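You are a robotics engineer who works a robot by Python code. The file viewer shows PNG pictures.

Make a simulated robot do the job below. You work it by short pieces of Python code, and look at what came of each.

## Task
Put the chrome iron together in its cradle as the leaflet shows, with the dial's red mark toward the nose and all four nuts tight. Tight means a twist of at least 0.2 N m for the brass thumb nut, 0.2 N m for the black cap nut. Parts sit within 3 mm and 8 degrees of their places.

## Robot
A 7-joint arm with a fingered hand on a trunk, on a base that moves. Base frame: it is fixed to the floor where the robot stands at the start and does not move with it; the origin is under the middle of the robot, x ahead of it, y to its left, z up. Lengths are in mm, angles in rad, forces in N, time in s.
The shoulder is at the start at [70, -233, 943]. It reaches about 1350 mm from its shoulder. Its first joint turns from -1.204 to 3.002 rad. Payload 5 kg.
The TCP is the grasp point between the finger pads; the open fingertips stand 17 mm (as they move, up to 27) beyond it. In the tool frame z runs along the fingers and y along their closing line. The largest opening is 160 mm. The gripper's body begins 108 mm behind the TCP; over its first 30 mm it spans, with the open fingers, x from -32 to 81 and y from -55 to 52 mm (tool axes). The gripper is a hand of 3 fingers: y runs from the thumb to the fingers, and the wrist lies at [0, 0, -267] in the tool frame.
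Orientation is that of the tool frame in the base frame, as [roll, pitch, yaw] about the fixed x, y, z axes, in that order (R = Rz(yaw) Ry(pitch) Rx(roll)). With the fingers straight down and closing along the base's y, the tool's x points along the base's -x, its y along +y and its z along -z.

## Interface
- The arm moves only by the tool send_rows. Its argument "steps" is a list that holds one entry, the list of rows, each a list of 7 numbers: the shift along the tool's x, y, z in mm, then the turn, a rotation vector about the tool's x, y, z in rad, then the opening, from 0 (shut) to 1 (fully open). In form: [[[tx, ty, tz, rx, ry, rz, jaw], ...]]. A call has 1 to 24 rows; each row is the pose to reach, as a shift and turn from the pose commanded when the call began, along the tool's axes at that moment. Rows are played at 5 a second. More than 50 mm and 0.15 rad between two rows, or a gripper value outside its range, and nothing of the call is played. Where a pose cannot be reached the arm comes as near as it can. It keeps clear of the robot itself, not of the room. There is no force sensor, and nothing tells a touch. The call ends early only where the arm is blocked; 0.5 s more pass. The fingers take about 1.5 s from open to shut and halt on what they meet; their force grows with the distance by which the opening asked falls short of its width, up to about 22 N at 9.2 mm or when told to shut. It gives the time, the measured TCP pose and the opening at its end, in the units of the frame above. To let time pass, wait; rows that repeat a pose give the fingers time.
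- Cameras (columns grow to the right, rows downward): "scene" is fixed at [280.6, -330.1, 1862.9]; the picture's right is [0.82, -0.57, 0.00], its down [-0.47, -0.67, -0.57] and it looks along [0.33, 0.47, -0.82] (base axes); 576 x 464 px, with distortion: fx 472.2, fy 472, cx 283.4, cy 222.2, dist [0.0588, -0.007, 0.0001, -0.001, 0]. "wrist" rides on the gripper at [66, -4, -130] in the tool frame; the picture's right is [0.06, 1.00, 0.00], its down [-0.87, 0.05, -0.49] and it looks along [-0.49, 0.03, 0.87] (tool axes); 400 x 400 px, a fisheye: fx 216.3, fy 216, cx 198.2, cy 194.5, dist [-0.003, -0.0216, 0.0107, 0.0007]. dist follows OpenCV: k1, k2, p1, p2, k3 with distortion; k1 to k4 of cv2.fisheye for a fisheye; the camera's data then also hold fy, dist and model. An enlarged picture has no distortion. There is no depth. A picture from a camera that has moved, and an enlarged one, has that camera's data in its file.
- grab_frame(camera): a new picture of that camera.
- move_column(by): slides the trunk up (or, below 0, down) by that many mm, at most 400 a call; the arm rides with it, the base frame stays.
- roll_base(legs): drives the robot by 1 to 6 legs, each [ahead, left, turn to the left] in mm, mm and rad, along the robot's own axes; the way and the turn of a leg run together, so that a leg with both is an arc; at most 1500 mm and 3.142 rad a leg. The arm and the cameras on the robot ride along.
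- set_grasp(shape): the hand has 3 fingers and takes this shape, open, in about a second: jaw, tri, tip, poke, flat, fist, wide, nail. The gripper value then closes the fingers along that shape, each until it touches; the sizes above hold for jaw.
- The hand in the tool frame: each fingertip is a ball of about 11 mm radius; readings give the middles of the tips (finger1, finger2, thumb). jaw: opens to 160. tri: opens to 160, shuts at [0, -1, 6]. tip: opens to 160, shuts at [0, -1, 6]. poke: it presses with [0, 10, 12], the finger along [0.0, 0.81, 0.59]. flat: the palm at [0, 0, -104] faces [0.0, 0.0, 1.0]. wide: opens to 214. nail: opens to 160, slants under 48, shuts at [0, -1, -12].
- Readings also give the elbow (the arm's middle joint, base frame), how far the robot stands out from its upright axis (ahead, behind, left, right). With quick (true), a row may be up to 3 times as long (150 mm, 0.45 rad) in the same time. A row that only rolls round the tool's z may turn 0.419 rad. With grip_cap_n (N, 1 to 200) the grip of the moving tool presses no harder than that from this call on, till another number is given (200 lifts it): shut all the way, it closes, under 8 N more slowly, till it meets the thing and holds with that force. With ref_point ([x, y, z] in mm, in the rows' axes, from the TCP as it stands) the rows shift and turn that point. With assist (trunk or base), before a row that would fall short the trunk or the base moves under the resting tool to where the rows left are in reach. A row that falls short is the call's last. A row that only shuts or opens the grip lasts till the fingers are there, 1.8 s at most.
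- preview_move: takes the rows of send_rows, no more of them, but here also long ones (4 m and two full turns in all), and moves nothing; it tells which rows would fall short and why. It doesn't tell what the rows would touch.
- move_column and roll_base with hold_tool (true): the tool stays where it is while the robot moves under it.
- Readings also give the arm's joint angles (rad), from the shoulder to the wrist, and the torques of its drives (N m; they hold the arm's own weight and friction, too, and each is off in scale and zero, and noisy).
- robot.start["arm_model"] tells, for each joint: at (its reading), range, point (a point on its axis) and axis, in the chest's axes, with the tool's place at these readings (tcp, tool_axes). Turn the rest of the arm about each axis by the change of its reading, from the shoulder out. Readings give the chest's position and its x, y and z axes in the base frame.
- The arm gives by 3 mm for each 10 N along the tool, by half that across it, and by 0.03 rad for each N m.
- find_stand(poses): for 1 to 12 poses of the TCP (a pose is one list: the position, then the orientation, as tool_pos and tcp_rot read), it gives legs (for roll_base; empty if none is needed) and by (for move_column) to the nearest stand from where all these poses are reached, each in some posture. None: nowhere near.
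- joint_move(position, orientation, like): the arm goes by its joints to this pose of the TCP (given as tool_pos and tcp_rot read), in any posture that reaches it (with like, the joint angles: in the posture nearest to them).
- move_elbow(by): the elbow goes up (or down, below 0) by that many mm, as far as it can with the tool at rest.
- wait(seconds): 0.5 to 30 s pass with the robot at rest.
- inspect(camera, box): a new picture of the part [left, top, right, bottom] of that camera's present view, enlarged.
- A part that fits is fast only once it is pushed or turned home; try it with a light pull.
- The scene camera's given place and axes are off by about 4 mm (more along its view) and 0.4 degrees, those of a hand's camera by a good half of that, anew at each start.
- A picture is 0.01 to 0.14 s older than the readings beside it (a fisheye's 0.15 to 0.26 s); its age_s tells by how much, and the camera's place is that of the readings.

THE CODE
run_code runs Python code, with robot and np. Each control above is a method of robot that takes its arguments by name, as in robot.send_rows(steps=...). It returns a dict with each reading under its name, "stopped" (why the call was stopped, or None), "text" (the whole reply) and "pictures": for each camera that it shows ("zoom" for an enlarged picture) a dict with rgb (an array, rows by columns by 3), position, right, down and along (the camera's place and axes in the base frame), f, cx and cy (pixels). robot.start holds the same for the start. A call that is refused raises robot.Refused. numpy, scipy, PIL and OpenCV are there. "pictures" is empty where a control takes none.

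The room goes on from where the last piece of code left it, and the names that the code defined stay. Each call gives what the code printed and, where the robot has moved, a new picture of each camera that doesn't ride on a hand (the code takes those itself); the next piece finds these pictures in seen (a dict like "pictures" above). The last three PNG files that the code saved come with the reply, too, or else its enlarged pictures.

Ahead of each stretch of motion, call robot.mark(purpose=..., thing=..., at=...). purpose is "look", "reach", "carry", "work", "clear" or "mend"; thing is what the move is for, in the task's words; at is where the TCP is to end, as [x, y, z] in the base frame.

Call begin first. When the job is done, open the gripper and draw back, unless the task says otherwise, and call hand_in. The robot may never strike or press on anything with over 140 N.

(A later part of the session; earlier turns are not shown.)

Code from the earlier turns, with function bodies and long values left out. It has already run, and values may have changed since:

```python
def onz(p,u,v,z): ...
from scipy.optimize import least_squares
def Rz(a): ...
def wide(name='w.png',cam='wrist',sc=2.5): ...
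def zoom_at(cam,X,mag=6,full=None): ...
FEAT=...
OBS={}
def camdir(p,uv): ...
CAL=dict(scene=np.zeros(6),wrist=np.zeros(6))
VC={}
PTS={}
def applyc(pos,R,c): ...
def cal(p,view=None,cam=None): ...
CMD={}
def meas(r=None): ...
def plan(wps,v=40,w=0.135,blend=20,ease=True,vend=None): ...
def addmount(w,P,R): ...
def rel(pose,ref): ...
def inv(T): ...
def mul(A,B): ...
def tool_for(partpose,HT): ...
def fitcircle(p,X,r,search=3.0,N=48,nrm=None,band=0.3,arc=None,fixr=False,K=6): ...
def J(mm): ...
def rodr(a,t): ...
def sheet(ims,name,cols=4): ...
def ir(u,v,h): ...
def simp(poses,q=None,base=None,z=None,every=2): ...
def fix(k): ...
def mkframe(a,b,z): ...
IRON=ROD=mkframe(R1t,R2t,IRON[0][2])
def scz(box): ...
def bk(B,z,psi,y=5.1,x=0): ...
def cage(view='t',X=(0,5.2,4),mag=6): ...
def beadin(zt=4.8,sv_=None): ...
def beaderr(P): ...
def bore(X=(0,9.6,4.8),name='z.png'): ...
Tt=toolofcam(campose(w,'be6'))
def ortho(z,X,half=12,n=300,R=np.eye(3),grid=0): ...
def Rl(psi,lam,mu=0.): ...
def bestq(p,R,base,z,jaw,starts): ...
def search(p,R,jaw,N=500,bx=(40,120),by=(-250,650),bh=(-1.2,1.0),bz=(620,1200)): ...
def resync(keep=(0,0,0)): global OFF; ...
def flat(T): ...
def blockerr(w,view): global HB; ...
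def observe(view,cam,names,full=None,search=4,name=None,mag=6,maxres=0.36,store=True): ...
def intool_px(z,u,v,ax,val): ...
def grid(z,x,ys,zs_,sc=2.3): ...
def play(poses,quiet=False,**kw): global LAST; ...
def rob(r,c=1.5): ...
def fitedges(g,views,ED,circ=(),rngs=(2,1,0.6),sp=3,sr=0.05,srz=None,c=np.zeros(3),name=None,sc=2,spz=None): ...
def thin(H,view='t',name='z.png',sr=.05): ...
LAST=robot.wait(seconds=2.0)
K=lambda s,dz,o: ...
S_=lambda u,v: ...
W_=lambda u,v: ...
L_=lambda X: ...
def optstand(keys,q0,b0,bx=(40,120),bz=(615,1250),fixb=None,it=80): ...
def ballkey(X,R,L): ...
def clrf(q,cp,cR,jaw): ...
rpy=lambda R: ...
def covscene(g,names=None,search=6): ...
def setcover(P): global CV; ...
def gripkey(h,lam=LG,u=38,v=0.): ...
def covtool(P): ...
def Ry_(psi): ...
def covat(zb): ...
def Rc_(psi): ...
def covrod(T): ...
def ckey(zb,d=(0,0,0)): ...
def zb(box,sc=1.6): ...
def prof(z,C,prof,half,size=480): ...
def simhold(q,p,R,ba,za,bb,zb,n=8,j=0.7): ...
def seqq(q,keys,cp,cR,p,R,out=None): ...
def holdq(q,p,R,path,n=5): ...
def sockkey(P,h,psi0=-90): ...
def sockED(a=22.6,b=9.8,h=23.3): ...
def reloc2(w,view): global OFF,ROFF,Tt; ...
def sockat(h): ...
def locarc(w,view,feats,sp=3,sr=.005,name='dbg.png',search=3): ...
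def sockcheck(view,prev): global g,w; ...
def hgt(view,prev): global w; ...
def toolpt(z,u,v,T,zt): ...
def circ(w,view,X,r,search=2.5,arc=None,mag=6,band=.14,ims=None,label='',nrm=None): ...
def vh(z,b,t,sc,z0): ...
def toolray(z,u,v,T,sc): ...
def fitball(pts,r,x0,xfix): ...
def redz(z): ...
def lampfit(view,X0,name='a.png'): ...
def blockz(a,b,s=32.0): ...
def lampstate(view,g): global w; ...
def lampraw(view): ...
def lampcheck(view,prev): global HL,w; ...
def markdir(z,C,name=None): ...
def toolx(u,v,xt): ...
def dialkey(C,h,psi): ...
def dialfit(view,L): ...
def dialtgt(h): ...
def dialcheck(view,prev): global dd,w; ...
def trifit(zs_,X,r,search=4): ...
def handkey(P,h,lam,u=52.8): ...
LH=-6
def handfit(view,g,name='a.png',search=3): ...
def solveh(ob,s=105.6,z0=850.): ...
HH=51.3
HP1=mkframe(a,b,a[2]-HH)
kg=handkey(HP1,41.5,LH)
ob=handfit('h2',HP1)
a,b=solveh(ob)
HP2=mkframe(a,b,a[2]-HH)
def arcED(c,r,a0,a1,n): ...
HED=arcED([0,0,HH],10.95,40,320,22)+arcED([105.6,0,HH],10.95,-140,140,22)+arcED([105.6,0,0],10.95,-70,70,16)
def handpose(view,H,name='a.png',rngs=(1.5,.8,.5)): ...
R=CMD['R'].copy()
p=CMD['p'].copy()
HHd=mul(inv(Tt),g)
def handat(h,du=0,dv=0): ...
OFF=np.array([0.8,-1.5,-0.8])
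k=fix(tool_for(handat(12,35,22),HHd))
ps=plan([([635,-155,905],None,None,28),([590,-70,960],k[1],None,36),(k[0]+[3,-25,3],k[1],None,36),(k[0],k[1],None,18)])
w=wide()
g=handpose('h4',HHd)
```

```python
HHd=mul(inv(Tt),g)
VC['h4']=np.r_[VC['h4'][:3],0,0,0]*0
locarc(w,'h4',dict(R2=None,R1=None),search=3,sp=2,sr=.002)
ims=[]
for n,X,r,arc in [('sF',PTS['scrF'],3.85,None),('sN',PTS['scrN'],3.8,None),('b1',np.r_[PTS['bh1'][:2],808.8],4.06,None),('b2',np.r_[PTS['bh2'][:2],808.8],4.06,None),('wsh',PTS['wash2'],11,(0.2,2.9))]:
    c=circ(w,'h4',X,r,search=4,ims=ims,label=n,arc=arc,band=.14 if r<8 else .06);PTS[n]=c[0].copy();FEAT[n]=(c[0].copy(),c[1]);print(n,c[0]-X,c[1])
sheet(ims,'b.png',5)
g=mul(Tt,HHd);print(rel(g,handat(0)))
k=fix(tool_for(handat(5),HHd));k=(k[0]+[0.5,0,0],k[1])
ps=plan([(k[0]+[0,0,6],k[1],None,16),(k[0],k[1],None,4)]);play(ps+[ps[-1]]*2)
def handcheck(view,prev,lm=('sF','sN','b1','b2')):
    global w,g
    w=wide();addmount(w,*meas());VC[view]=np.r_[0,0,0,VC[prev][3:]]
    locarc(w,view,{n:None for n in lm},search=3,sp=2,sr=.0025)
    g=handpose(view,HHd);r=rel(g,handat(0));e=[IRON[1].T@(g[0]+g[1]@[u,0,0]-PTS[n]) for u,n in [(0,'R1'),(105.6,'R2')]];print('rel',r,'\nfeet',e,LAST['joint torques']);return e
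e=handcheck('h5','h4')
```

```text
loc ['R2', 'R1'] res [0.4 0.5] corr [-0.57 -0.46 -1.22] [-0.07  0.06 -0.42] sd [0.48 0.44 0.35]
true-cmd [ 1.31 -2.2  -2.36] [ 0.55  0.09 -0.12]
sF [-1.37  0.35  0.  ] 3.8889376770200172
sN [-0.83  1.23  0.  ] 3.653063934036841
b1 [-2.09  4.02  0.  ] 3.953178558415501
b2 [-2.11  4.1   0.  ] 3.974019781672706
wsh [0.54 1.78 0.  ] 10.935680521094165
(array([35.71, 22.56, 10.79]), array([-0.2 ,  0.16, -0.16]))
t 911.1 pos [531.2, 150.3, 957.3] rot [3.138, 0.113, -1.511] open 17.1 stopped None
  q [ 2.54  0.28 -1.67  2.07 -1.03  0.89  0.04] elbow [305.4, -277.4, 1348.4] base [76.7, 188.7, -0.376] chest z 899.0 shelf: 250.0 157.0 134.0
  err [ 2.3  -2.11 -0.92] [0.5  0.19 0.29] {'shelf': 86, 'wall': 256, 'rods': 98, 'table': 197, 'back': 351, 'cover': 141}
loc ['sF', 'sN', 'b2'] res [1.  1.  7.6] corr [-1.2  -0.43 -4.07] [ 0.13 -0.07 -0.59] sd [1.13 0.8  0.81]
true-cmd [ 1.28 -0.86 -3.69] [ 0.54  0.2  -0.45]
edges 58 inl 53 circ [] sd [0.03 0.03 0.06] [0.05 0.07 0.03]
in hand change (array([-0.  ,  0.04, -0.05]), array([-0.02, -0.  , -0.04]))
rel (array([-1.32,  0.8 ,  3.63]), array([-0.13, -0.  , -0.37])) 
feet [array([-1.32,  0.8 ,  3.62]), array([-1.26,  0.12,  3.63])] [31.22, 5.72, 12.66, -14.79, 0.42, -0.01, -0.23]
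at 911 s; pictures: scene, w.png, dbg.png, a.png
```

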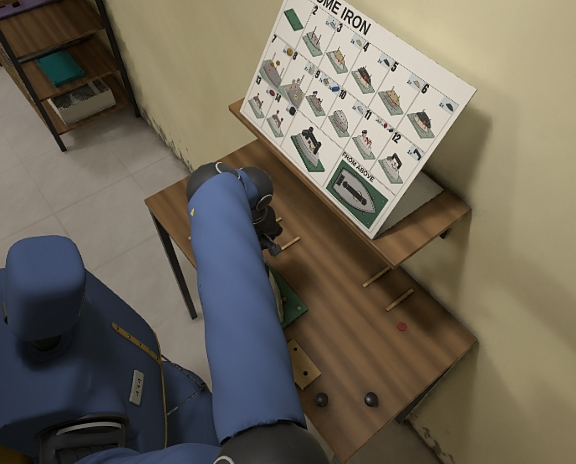

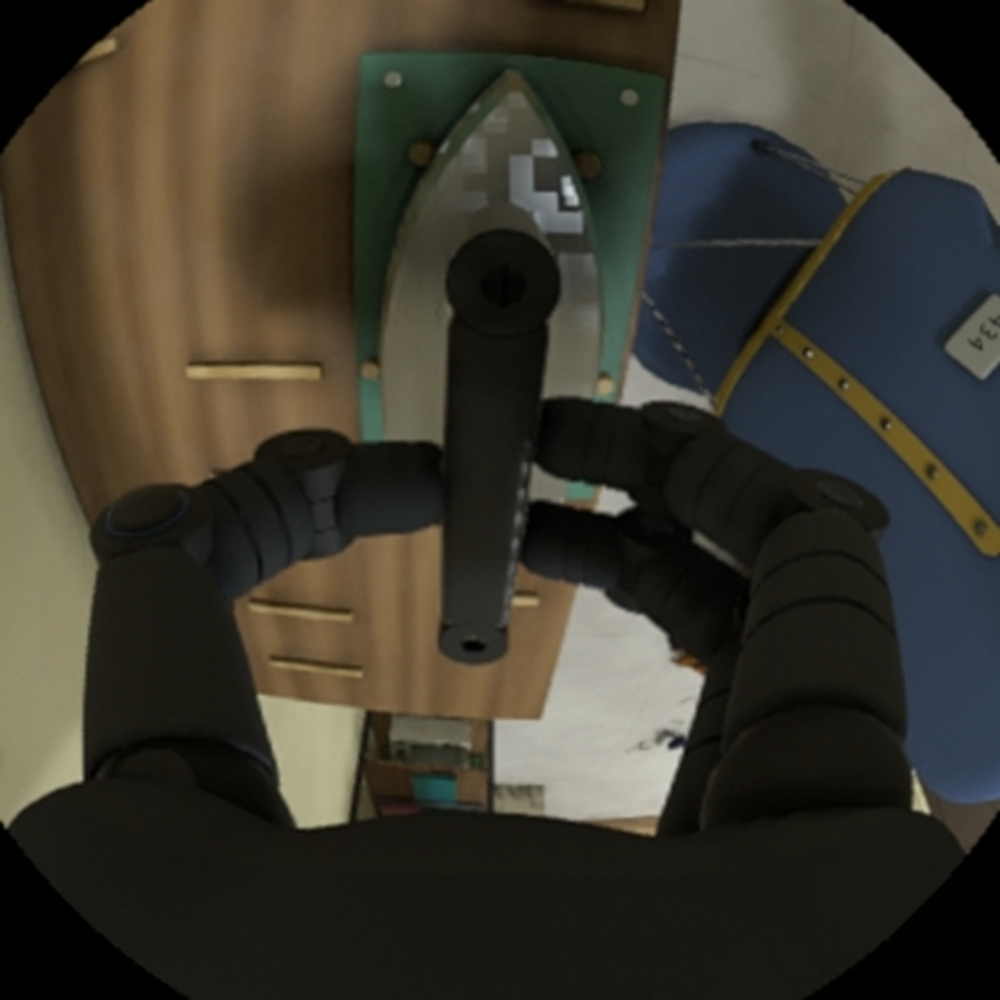

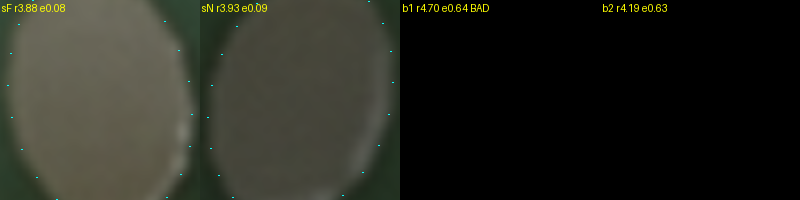

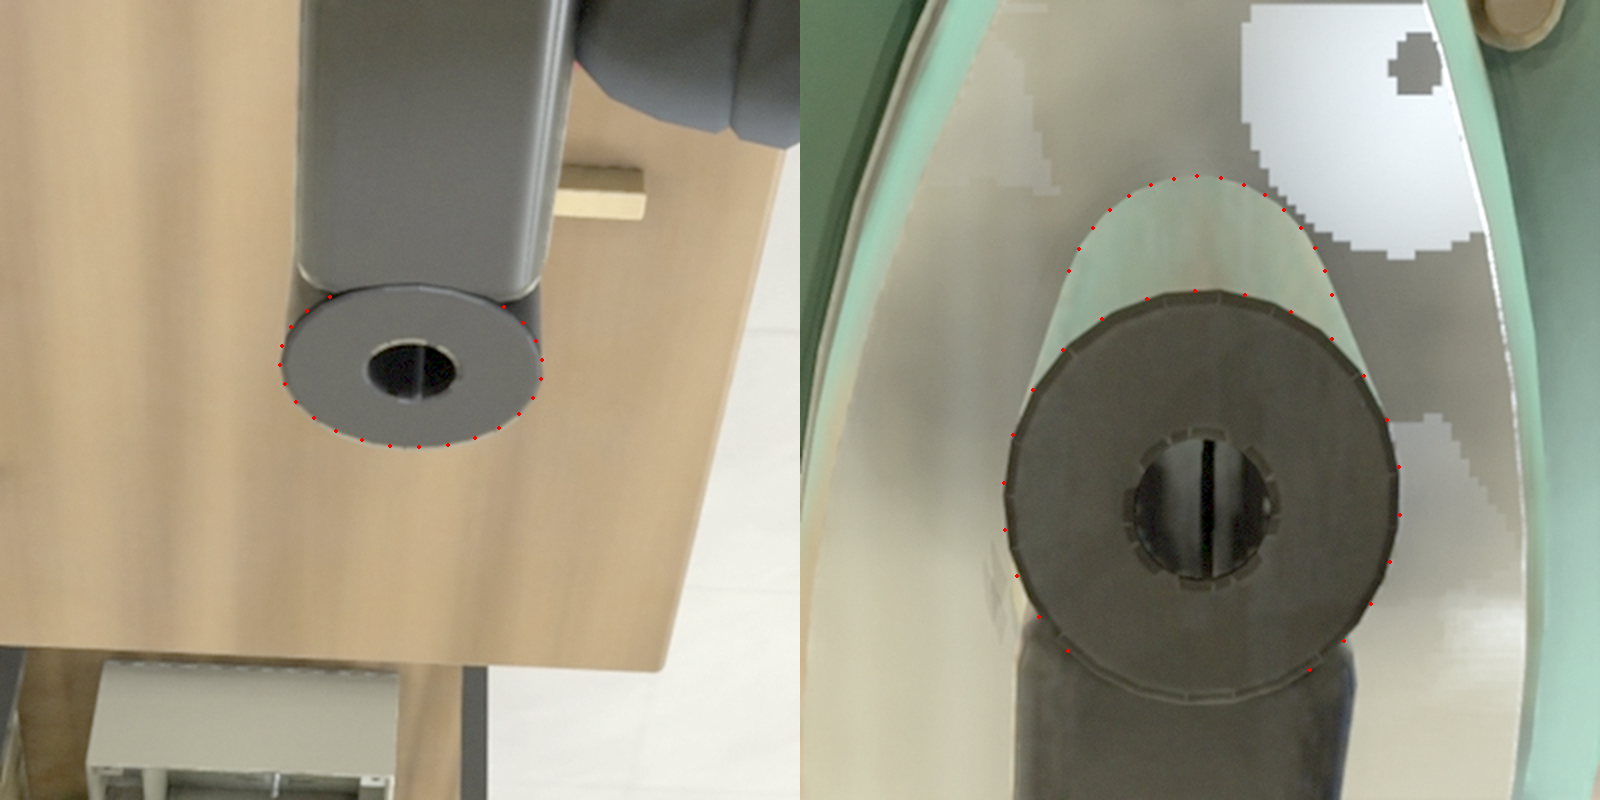

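```python
def locpr(w,view,names,prev,sp=2.5,sr=.0015,search=3):
    VC[view]=np.r_[0,0,0,VC[prev][3:]];fc=cal(w,view);o=OBS[view]=dict(cam='wrist',pos=fc['raw'][0],R=fc['raw'][1],f={})
    for n in names:
        X,r=FEAT[n][:2];z=zoom_at('wrist',X,mag=6,full=fc);zc=cal(z,view);f=fitcircle(zc,X,r,search=search);X1=onz(zc,*f['uv'],X[2]);f=fitcircle(zc,X1,r,search=0,band=.14 if r<8 else .06)
        if f['res']<.6: o['f'][n]=(camdir(z,f['uv']),z['f'])
    ns=list(o['f']);X=np.array([PTS[n] for n in ns]);m=np.array([o['f'][n][0] for n in ns]);f=np.array([o['f'][n][1] for n in ns])[:,None]/(1+(m**2).sum(1))[:,None]**.5;c0=VC[view].copy()
    def res(c):
        pos,R=applyc(*applyc(o['pos'],o['R'],c),CAL['wrist']);Y=(X-pos)@R
        return np.r_[((Y[:,:2]/Y[:,2:]-m)*f).ravel()/0.35,(c-c0)/np.array([sp,sp,sp,sr,sr,sr])]
    s=least_squares(res,c0,x_scale=[1,1,1,.003,.003,.003]);VC[view]=s.x;sd=np.sqrt(np.diag(np.linalg.inv(s.jac.T@s.jac)))
    print('loc',ns,(np.linalg.norm(s.fun[:-6].reshape(-1,2),axis=1)*.35).round(1),o['R']@s.x[:3],np.degrees(o['R']@s.x[3:]),'sd',sd[:3]);reloc2(w,view)
def handcheck(view,new=True):
    global w,g
    if new: w=wide();addmount(w,*meas())
    locpr(w,view,('sF','sN'),'h4')
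    g=handpose(view,HHd);r=rel(g,handat(0));e=[IRON[1].T@(g[0]+g[1]@[u,0,0]-PTS[n]) for u,n in [(0,'R1'),(105.6,'R2')]];print('rel',r,'\nfeet',e,LAST['joint torques']);return e
e=handcheck('h5',False)
```

```text
loc ['sF', 'sN'] [0.1 0.1] [-0.34  0.42 -3.26] [-0.07  0.06 -0.44] sd [0.43 0.5  0.49]
true-cmd [ 1.64 -0.44 -3.14] [ 0.35  0.33 -0.29]
edges 58 inl 52 circ [] sd [0.03 0.03 0.06] [0.05 0.07 0.03]
in hand change (array([-0.  ,  0.03, -0.04]), array([-0.01, -0.  , -0.03]))
rel (array([-1.62,  0.96,  4.02]), array([-0.26, -0.19, -0.2 ])) 
feet [array([-1.62,  0.96,  4.02]), array([-1.56,  0.59,  4.37])] [31.22, 5.72, 12.66, -14.79, 0.42, -0.01, -0.23]
at 911 s; pictures: a.png
```

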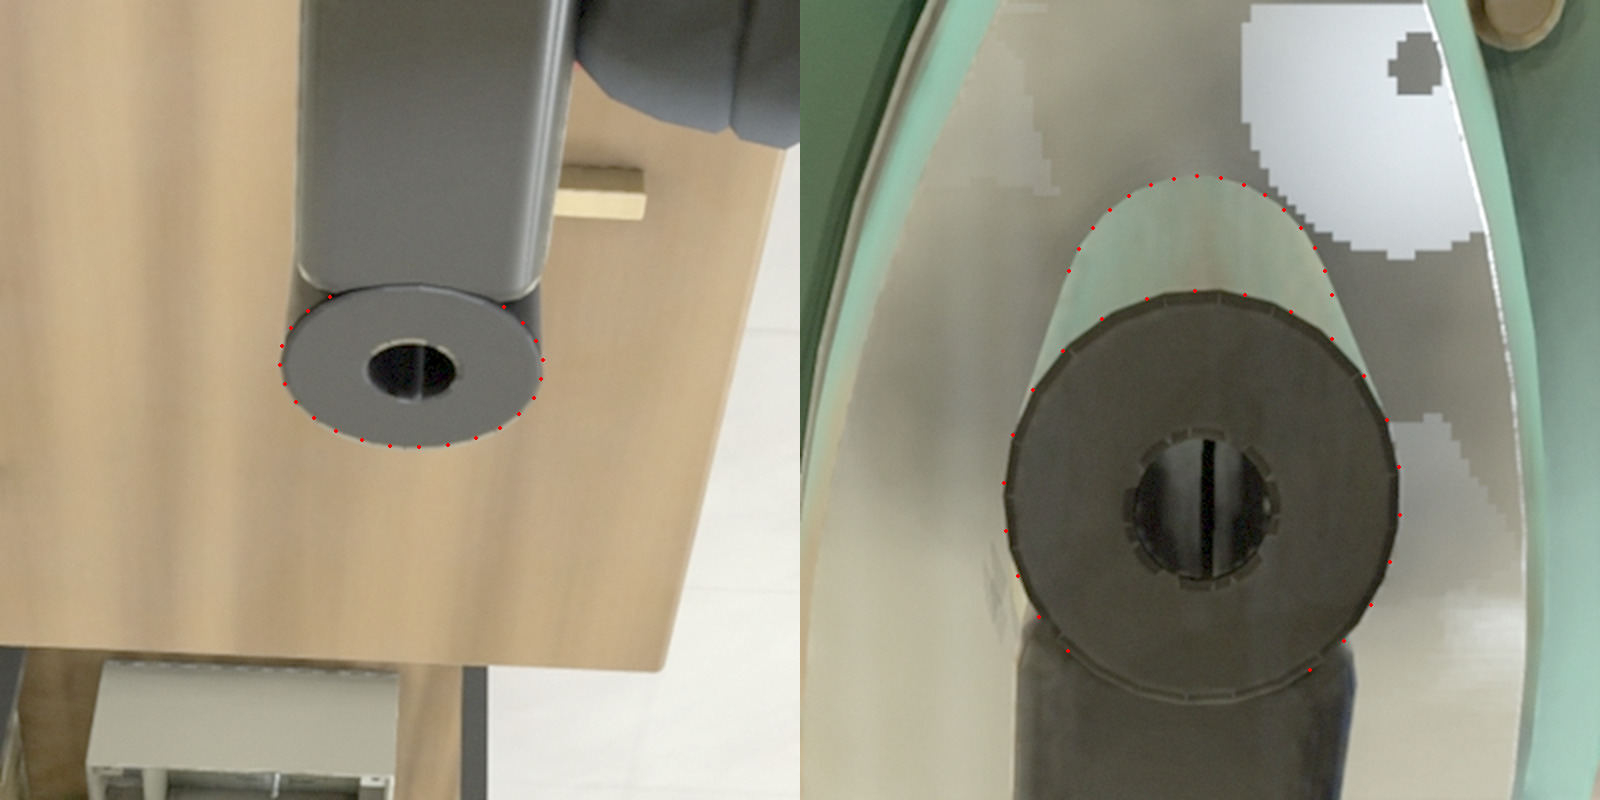

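```python
R=CMD['R'].copy();p=CMD['p']+IRON[1]@[0.9,-0.3,0]
play([(p+[0,0,-dz],R,J(6)) for dz in [0.7,1.8,2.8,2.8,2.8]])
e=handcheck('h6')
```

```text
t 912.2 pos [529.2, 149.0, 956.7] rot [3.138, 0.113, -1.511] open 17.1 stopped None
  q [ 2.53  0.28 -1.67  2.07 -1.03  0.89  0.04] elbow [302.5, -281.5, 1350.0] base [76.7, 188.7, -0.376] chest z 899.0 shelf: 249.0 156.0 134.0
  err [ 0.56 -2.5   1.28] [0.5  0.19 0.29] {'shelf': 87, 'wall': 256, 'rods': 96, 'table': 195, 'back': 351, 'cover': 139}
loc ['sF', 'sN'] [0.1 0.1] [-1.5   1.47 -2.97] [-0.06  0.06 -0.45] sd [0.42 0.49 0.49]
true-cmd [ 1.78 -0.17 -2.2 ] [ 0.31  0.29 -0.27]
edges 58 inl 53 circ [] sd [0.03 0.03 0.06] [0.05 0.07 0.03]
in hand change (array([ 0.  ,  0.06, -0.05]), array([-0.02, -0.  , -0.04]))
rel (array([-0.96,  0.84,  2.1 ]), array([-0.23, -0.23, -0.19])) 
feet [array([-0.96,  0.84,  2.1 ]), array([-0.9 ,  0.49,  2.53])] [32.39, 4.84, 12.51, -14.01, 0.41, -0.03, -0.16]
at 912 s; pictures: scene, w.png, a.png
```

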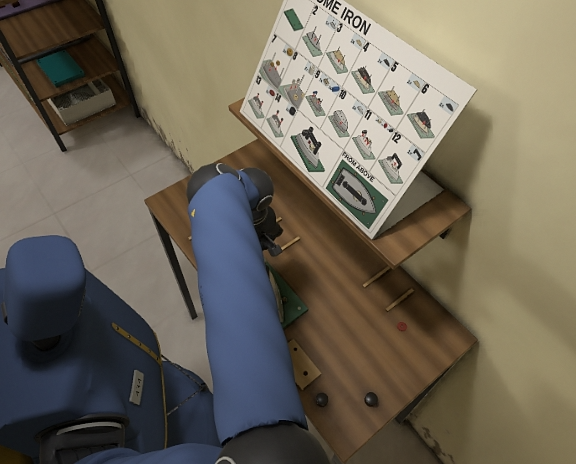

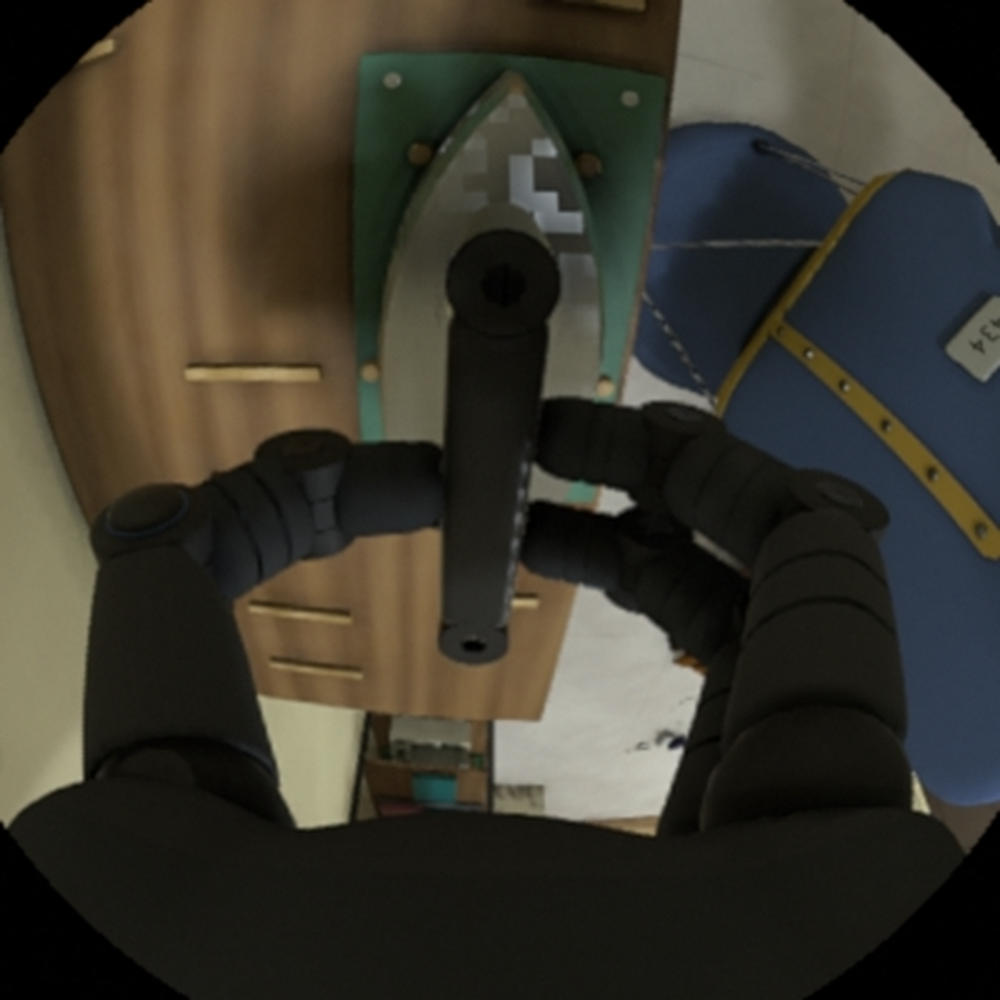

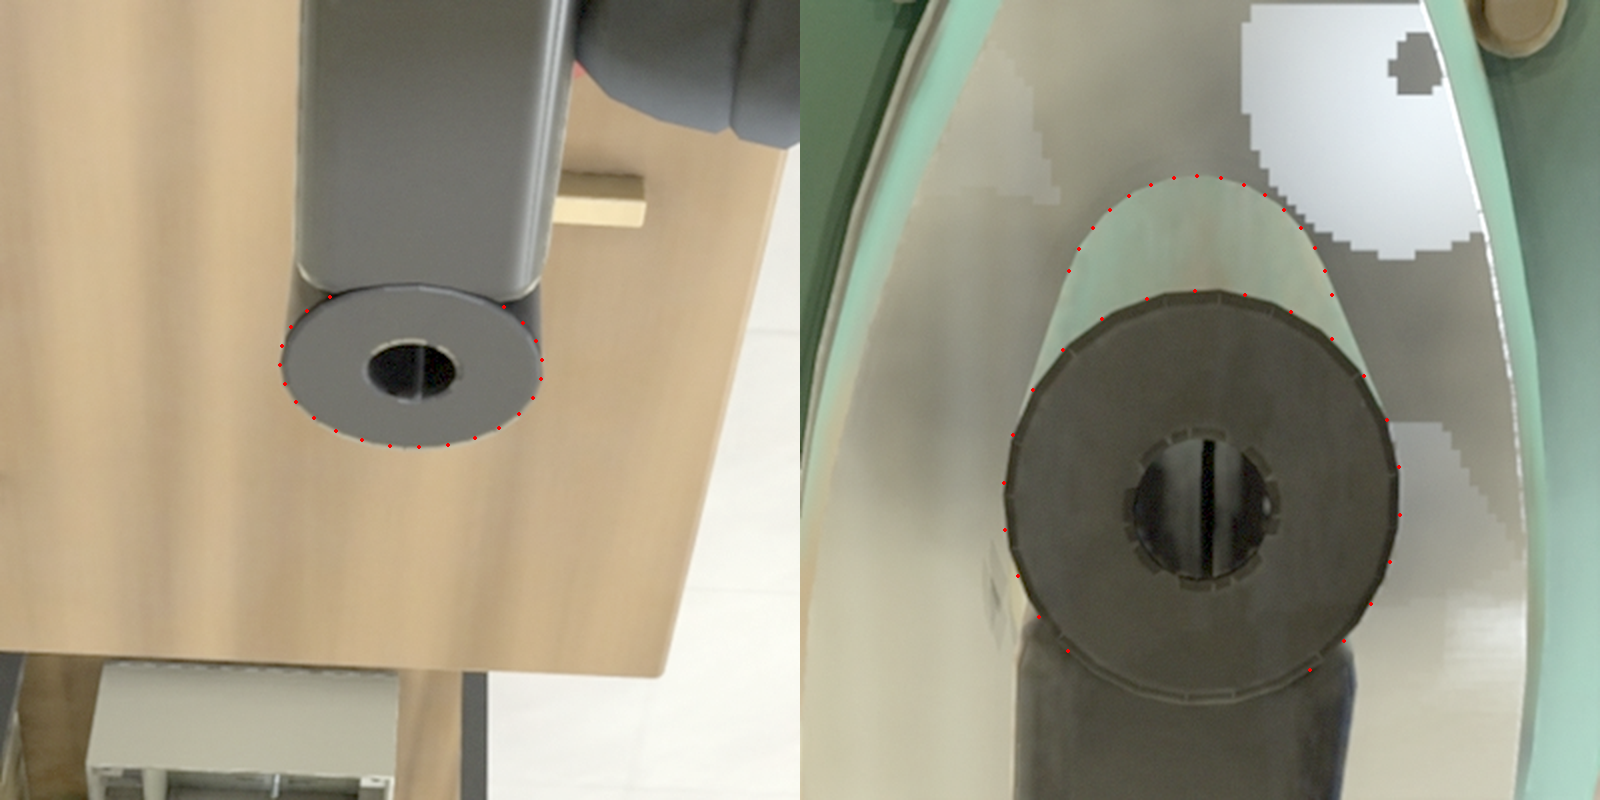

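```python
p=CMD['p']+IRON[1]@[0.5,-0.35,0]
play([(p+[0,0,-dz],R,J(6)) for dz in [0.7,2,3.5,5,6.5,7,7]])
e=handcheck('h7')
```

```text
t 913.9 pos [529.0, 148.7, 949.5] rot [3.138, 0.113, -1.511] open 17.0 stopped None
  q [ 2.52  0.28 -1.67  2.08 -1.03  0.88  0.05] elbow [306.0, -282.4, 1346.0] base [76.7, 188.7, -0.376] chest z 899.0 shelf: 247.0 154.0 136.0
  err [ 0.69 -2.29  1.08] [0.5  0.19 0.29] {'shelf': 91, 'wall': 257, 'rods': 92, 'table': 189, 'back': 352, 'cover': 133}
loc ['sF', 'sN'] [0.1 0.1] [-0.52  1.25 -2.1 ] [-0.06  0.06 -0.44] sd [0.42 0.47 0.47]
true-cmd [ 0.45 -0.57 -1.67] [ 0.36  0.21 -0.25]
edges 58 inl 53 circ [] sd [0.03 0.03 0.06] [0.05 0.07 0.03]
in hand change (array([-1.03,  1.04,  1.53]), array([ 0.95,  1.41, -0.39]))
rel (array([-1.19,  0.16, -2.75]), array([ 0.83,  1.23, -0.52])) 
feet [array([-1.19,  0.16, -2.75]), array([-1.15, -0.79, -5.03])] [31.6, 5.12, 12.87, -14.59, 0.27, 0.05, -0.16]
at 915 s; pictures: scene, w.png, a.png
```

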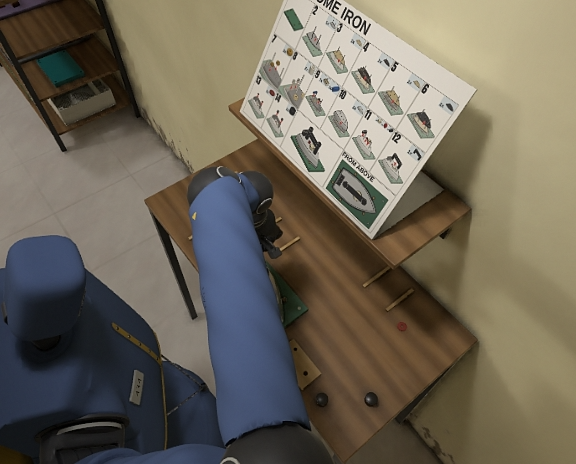

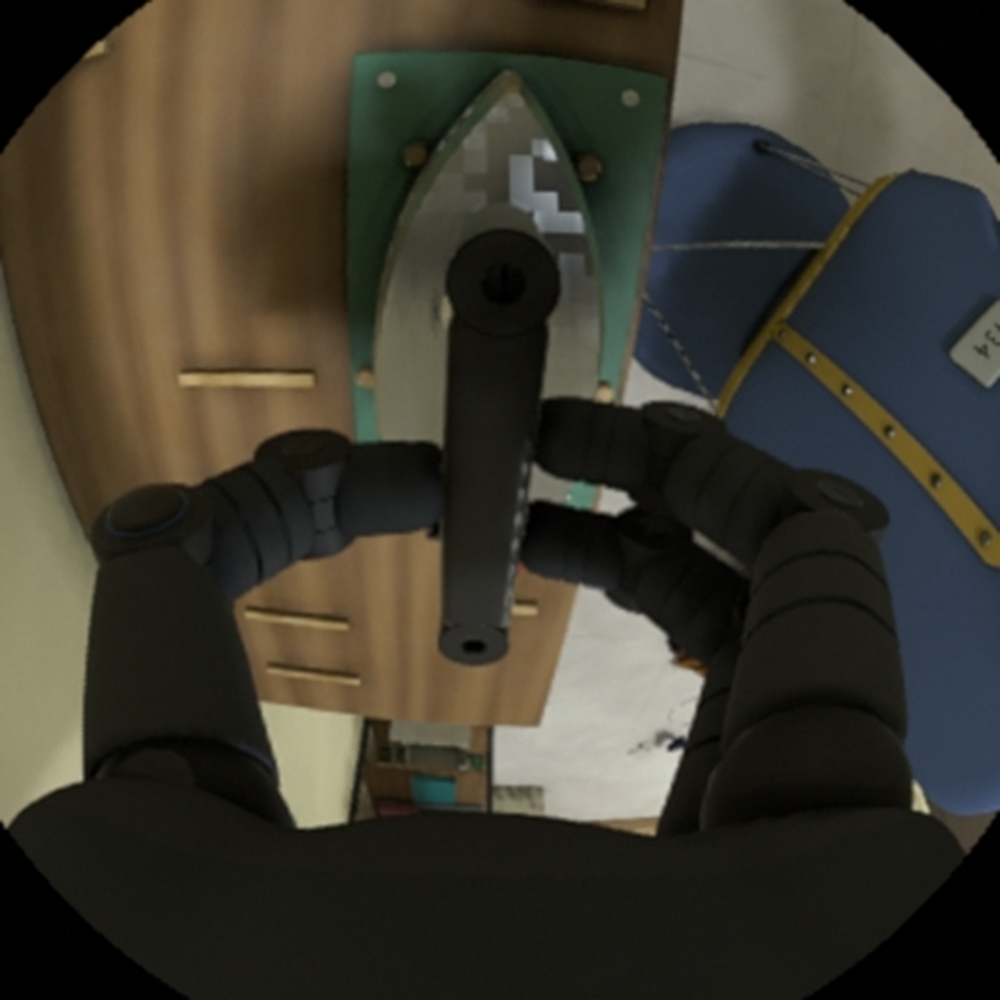

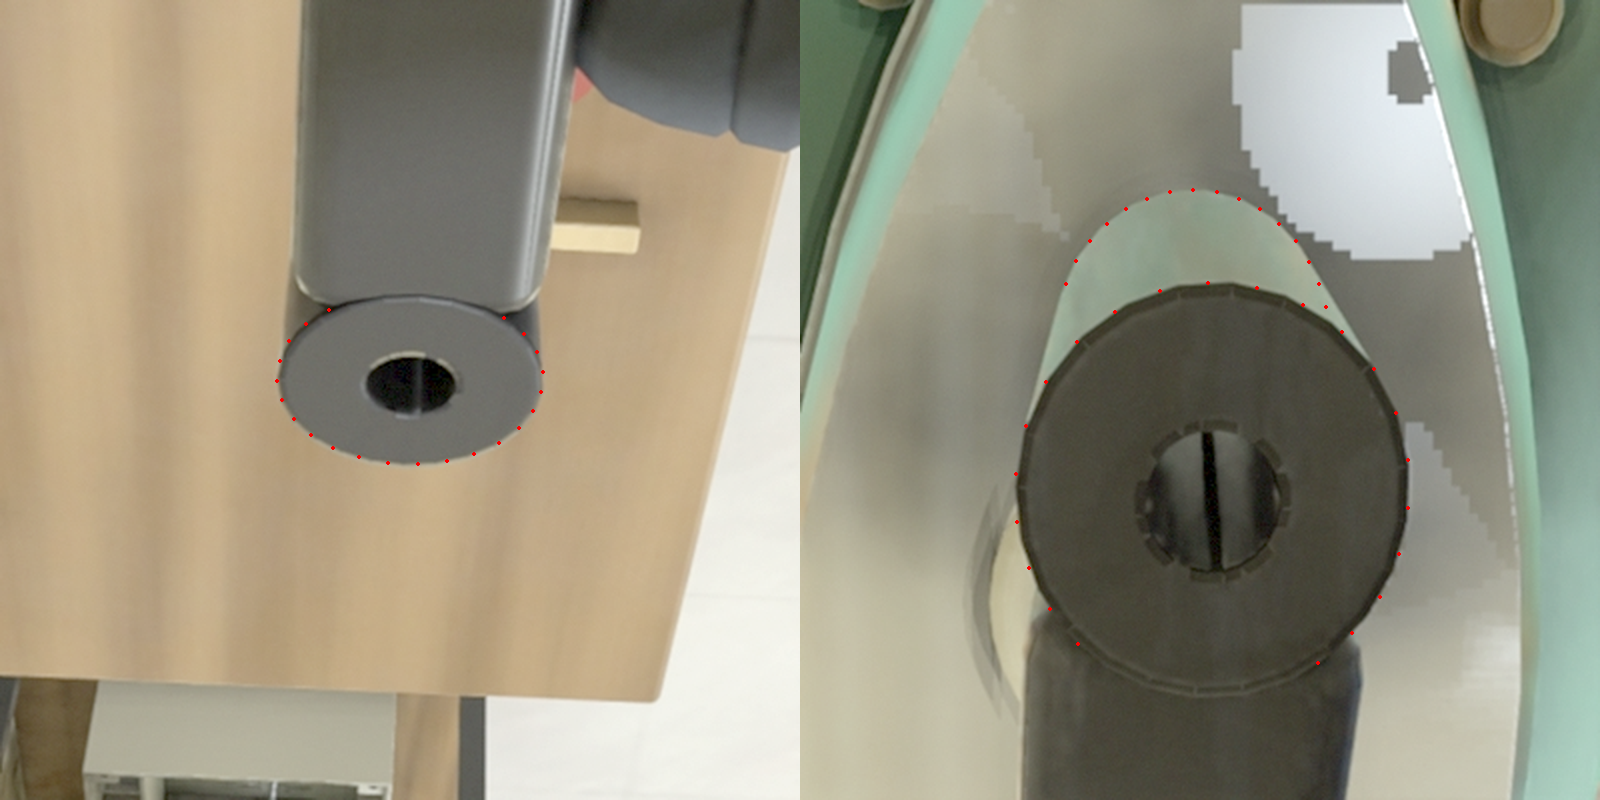

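```python
HH7=mul(inv(Tt),g);HH0=HHd;HHd=HH7
p=CMD['p']+IRON[1]@[0.3,0.5,0]
play([(p+[0,0,-dz],R,J(6)) for dz in [0.5,1.7,3,4,4,4]])
e=handcheck('h8')
```

```text
t 917.3 pos [531.4, 149.2, 944.9] rot [3.138, 0.113, -1.511] open 17.5 stopped None
  q [ 2.52  0.28 -1.67  2.08 -1.03  0.87  0.05] elbow [309.7, -282.8, 1343.5] base [76.7, 188.7, -0.376] chest z 899.0 shelf: 243.0 151.0 135.0
  err [ 2.57 -1.51  0.48] [0.5  0.19 0.29] {'shelf': 92, 'wall': 256, 'rods': 88, 'table': 184, 'back': 353, 'cover': 128}
loc ['sF', 'sN'] [0.1 0. ] [-0.7   0.89 -2.59] [-0.07  0.06 -0.42] sd [0.41 0.46 0.46]
true-cmd [ 1.62 -0.13 -2.61] [ 0.33  0.24 -0.2 ]
edges 58 inl 53 circ [] sd [0.03 0.03 0.06] [0.05 0.07 0.03]
in hand change (array([-0.73, -0.7 ,  0.79]), array([-0.49,  0.91,  0.21]))
rel (array([-1.98,  1.08, -6.92]), array([ 0.31,  2.11, -0.25])) 
feet [array([-1.98,  1.08, -6.93]), array([ -1.98,   0.63, -10.81])] [30.94, 5.42, 12.39, -14.81, 0.22, -0.23, -0.15]
at 917 s; pictures: scene, w.png, a.png
```

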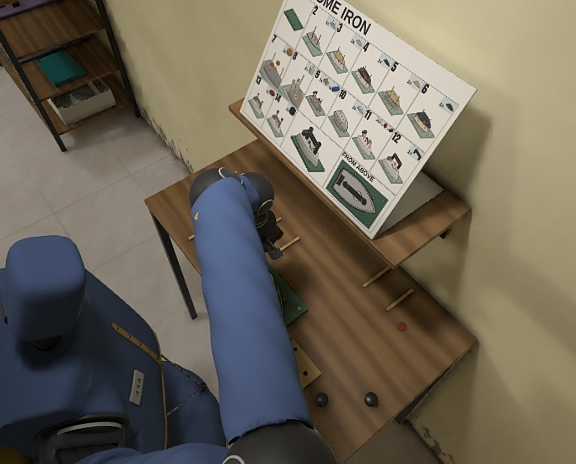

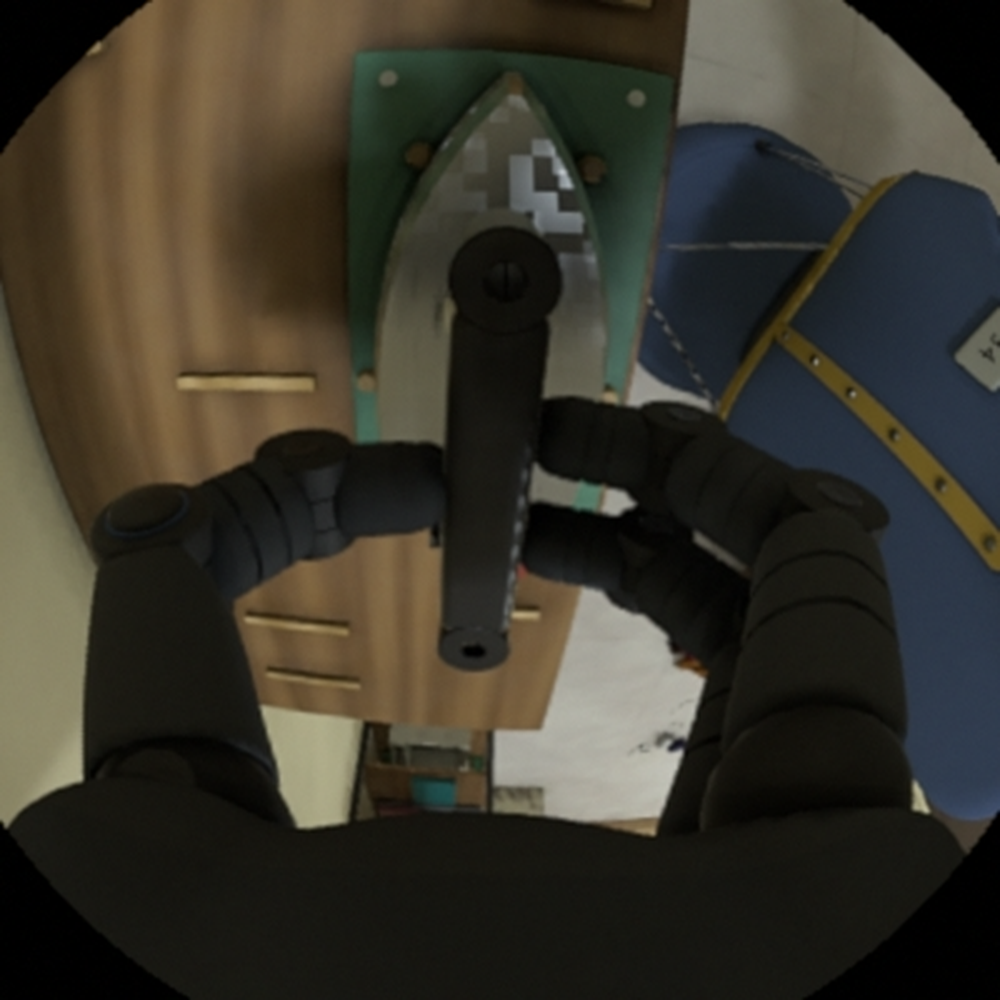

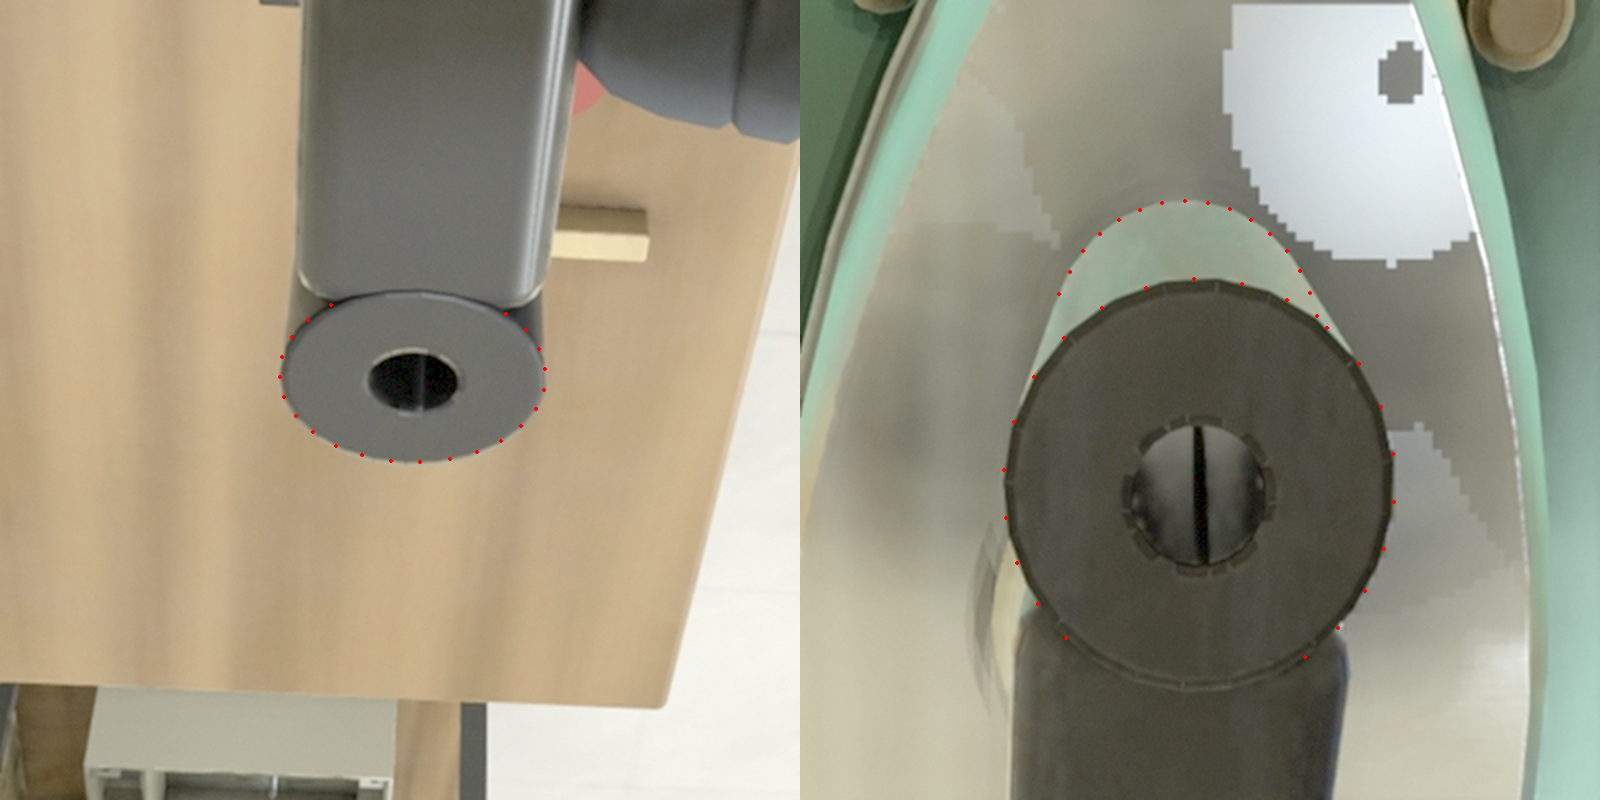

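```python
HHd=mul(inv(Tt),g)
def handto(h,du=-2.2,dv=0.8):
    T=mul(Tt,HHd);tg=handat(h,du,dv);tg=(tg[0],Rz(np.radians(-0.25))@tg[1]);Tn=tool_for(tg,HHd);return fix(Tn)
k1_=handto(-12);k2_=handto(-40)
ps=plan([(k1_[0],k1_[1],None,3),(k2_[0],k2_[1],None,8)],w=0.02);print(len(ps))
play(ps+[ps[-1]]*2,grip_cap_n=10);R=CMD['R'].copy()
e=handcheck('h9')
```

```text
7
t 919.2 pos [528.7, 149.5, 912.2] rot [3.133, 0.071, -1.513] open 17.0 stopped None
  q [ 2.5   0.25 -1.69  2.11 -1.03  0.83  0.07] elbow [323.6, -270.3, 1341.3] base [76.7, 188.7, -0.376] chest z 898.8 shelf: 227.0 139.0 134.0
  err [ 0.05 -2.47 -1.06] [0.2  0.12 0.21] {'shelf': 93, 'wall': 257, 'rods': 70, 'table': 152, 'back': 358, 'cover': 97}
loc ['sF', 'sN'] [0.1 0.1] [-0.35  0.16 -2.39] [-0.07  0.05 -0.38] sd [0.37 0.4  0.39]
true-cmd [ 0.07 -0.7  -2.61] [ 0.13  0.13 -0.16]
edges 56 inl 51 circ [] sd [0.03 0.03 0.07] [0.06 0.08 0.03]
in hand change (array([-0.71,  1.04,  0.16]), array([1.35, 0.64, 0.11]))
rel (array([ -2.31,   0.29, -40.02]), array([ 1.45,  0.44, -0.1 ])) 
feet [array([ -2.31,   0.29, -40.02]), array([ -2.25,   0.12, -40.84])] [32.28, 6.32, 12.26, -13.12, -0.32, 0.26, -0.14]
at 919 s; pictures: scene, w.png, a.png
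```

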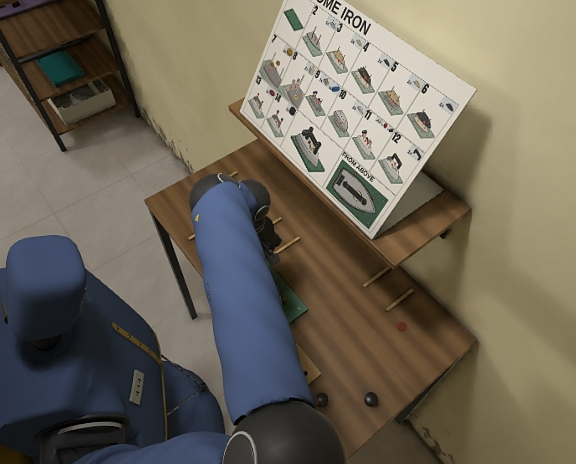

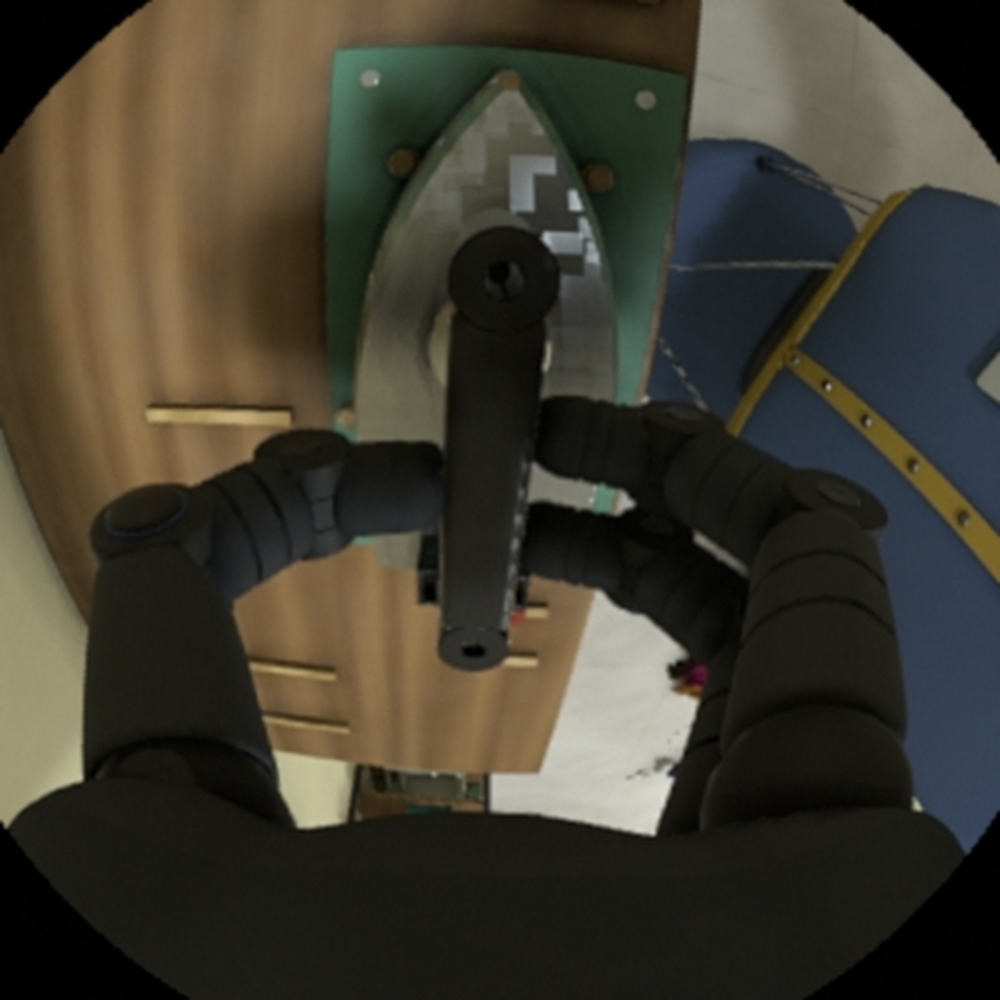

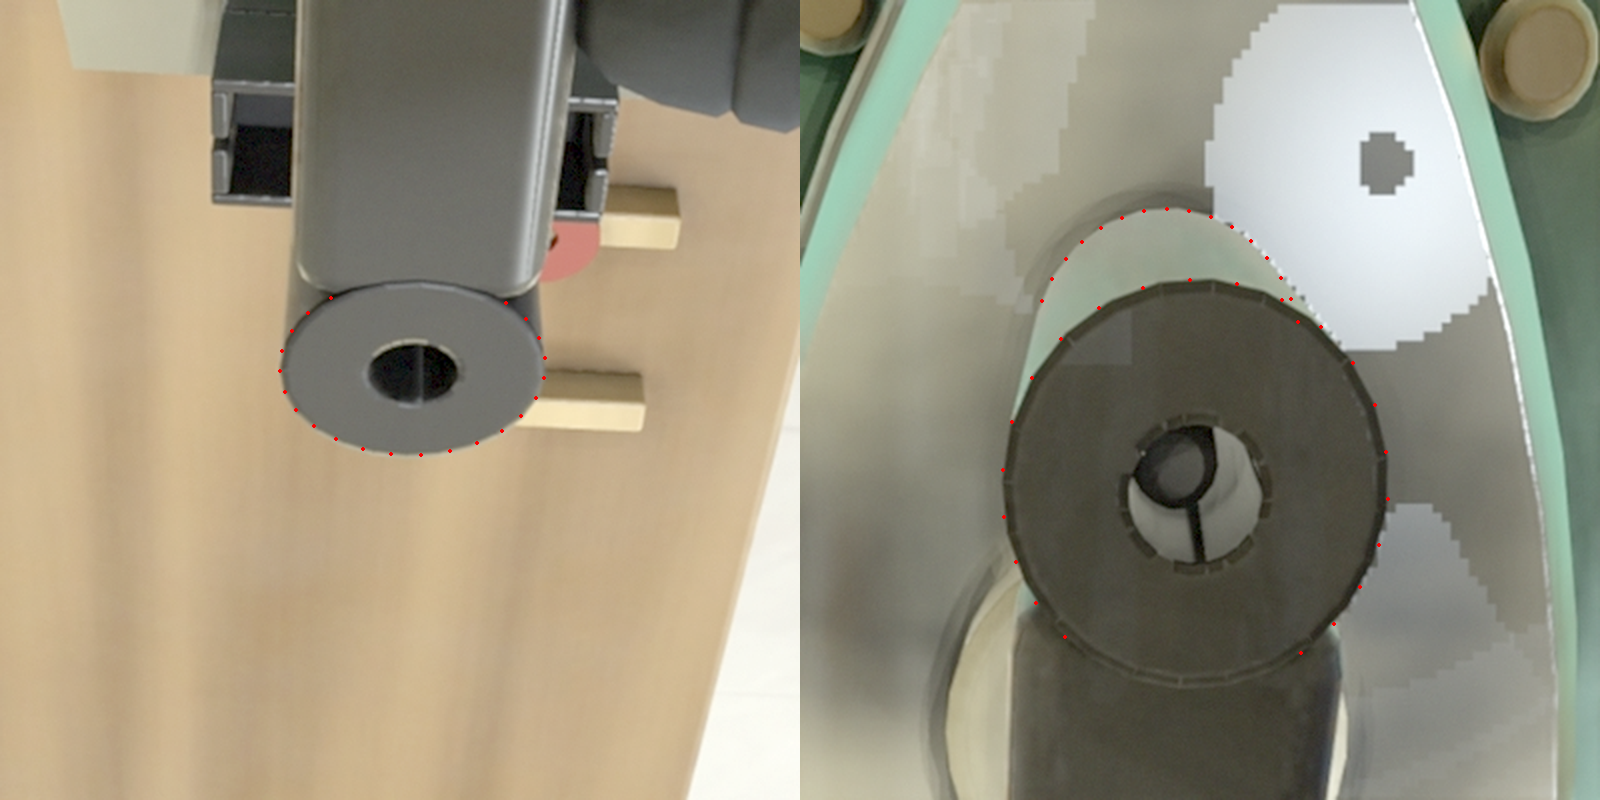

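```python
HHd=mul(inv(Tt),g);p=CMD['p']+IRON[1]@[0,0.9,0]
play([(p+[0,0,-dz],R,J(6)) for dz in [2,6,11,16,20,23,25,26,26,26]])
e=handcheck('h10')
```

```text
t 921.6 pos [531.4, 151.6, 888.9] rot [3.133, 0.071, -1.513] open 17.0 stopped None
  q [ 2.47  0.24 -1.69  2.14 -1.02  0.78  0.09] elbow [341.6, -268.7, 1328.2] base [76.7, 188.7, -0.376] chest z 898.8 shelf: 214.0 134.0 133.0
  err [ 1.85 -0.41  1.64] [0.2  0.12 0.21] {'shelf': 87, 'wall': 256, 'rods': 59, 'table': 128, 'back': 362, 'cover': 73}
loc ['sF', 'sN'] [0.1 0.1] [-0.04  0.47 -1.81] [-0.07  0.05 -0.39] sd [0.34 0.35 0.34]
true-cmd [ 0.65  0.6  -0.69] [ 0.23  0.18 -0.21]
edges 55 inl 48 circ [] sd [0.03 0.03 0.07] [0.06 0.08 0.03]
in hand change (array([ 0.2 , -0.45, -0.87]), array([-0.54, -0.41,  0.06]))
rel (array([ -3.45,   1.42, -64.89]), array([ 0.87,  0.13, -0.09])) 
feet [array([ -3.45,   1.42, -64.89]), array([ -3.38,   1.25, -65.14])] [33.19, 6.74, 12.7, -13.18, 0.37, -0.14, -0.09]
at 922 s; pictures: scene, w.png, a.png
```

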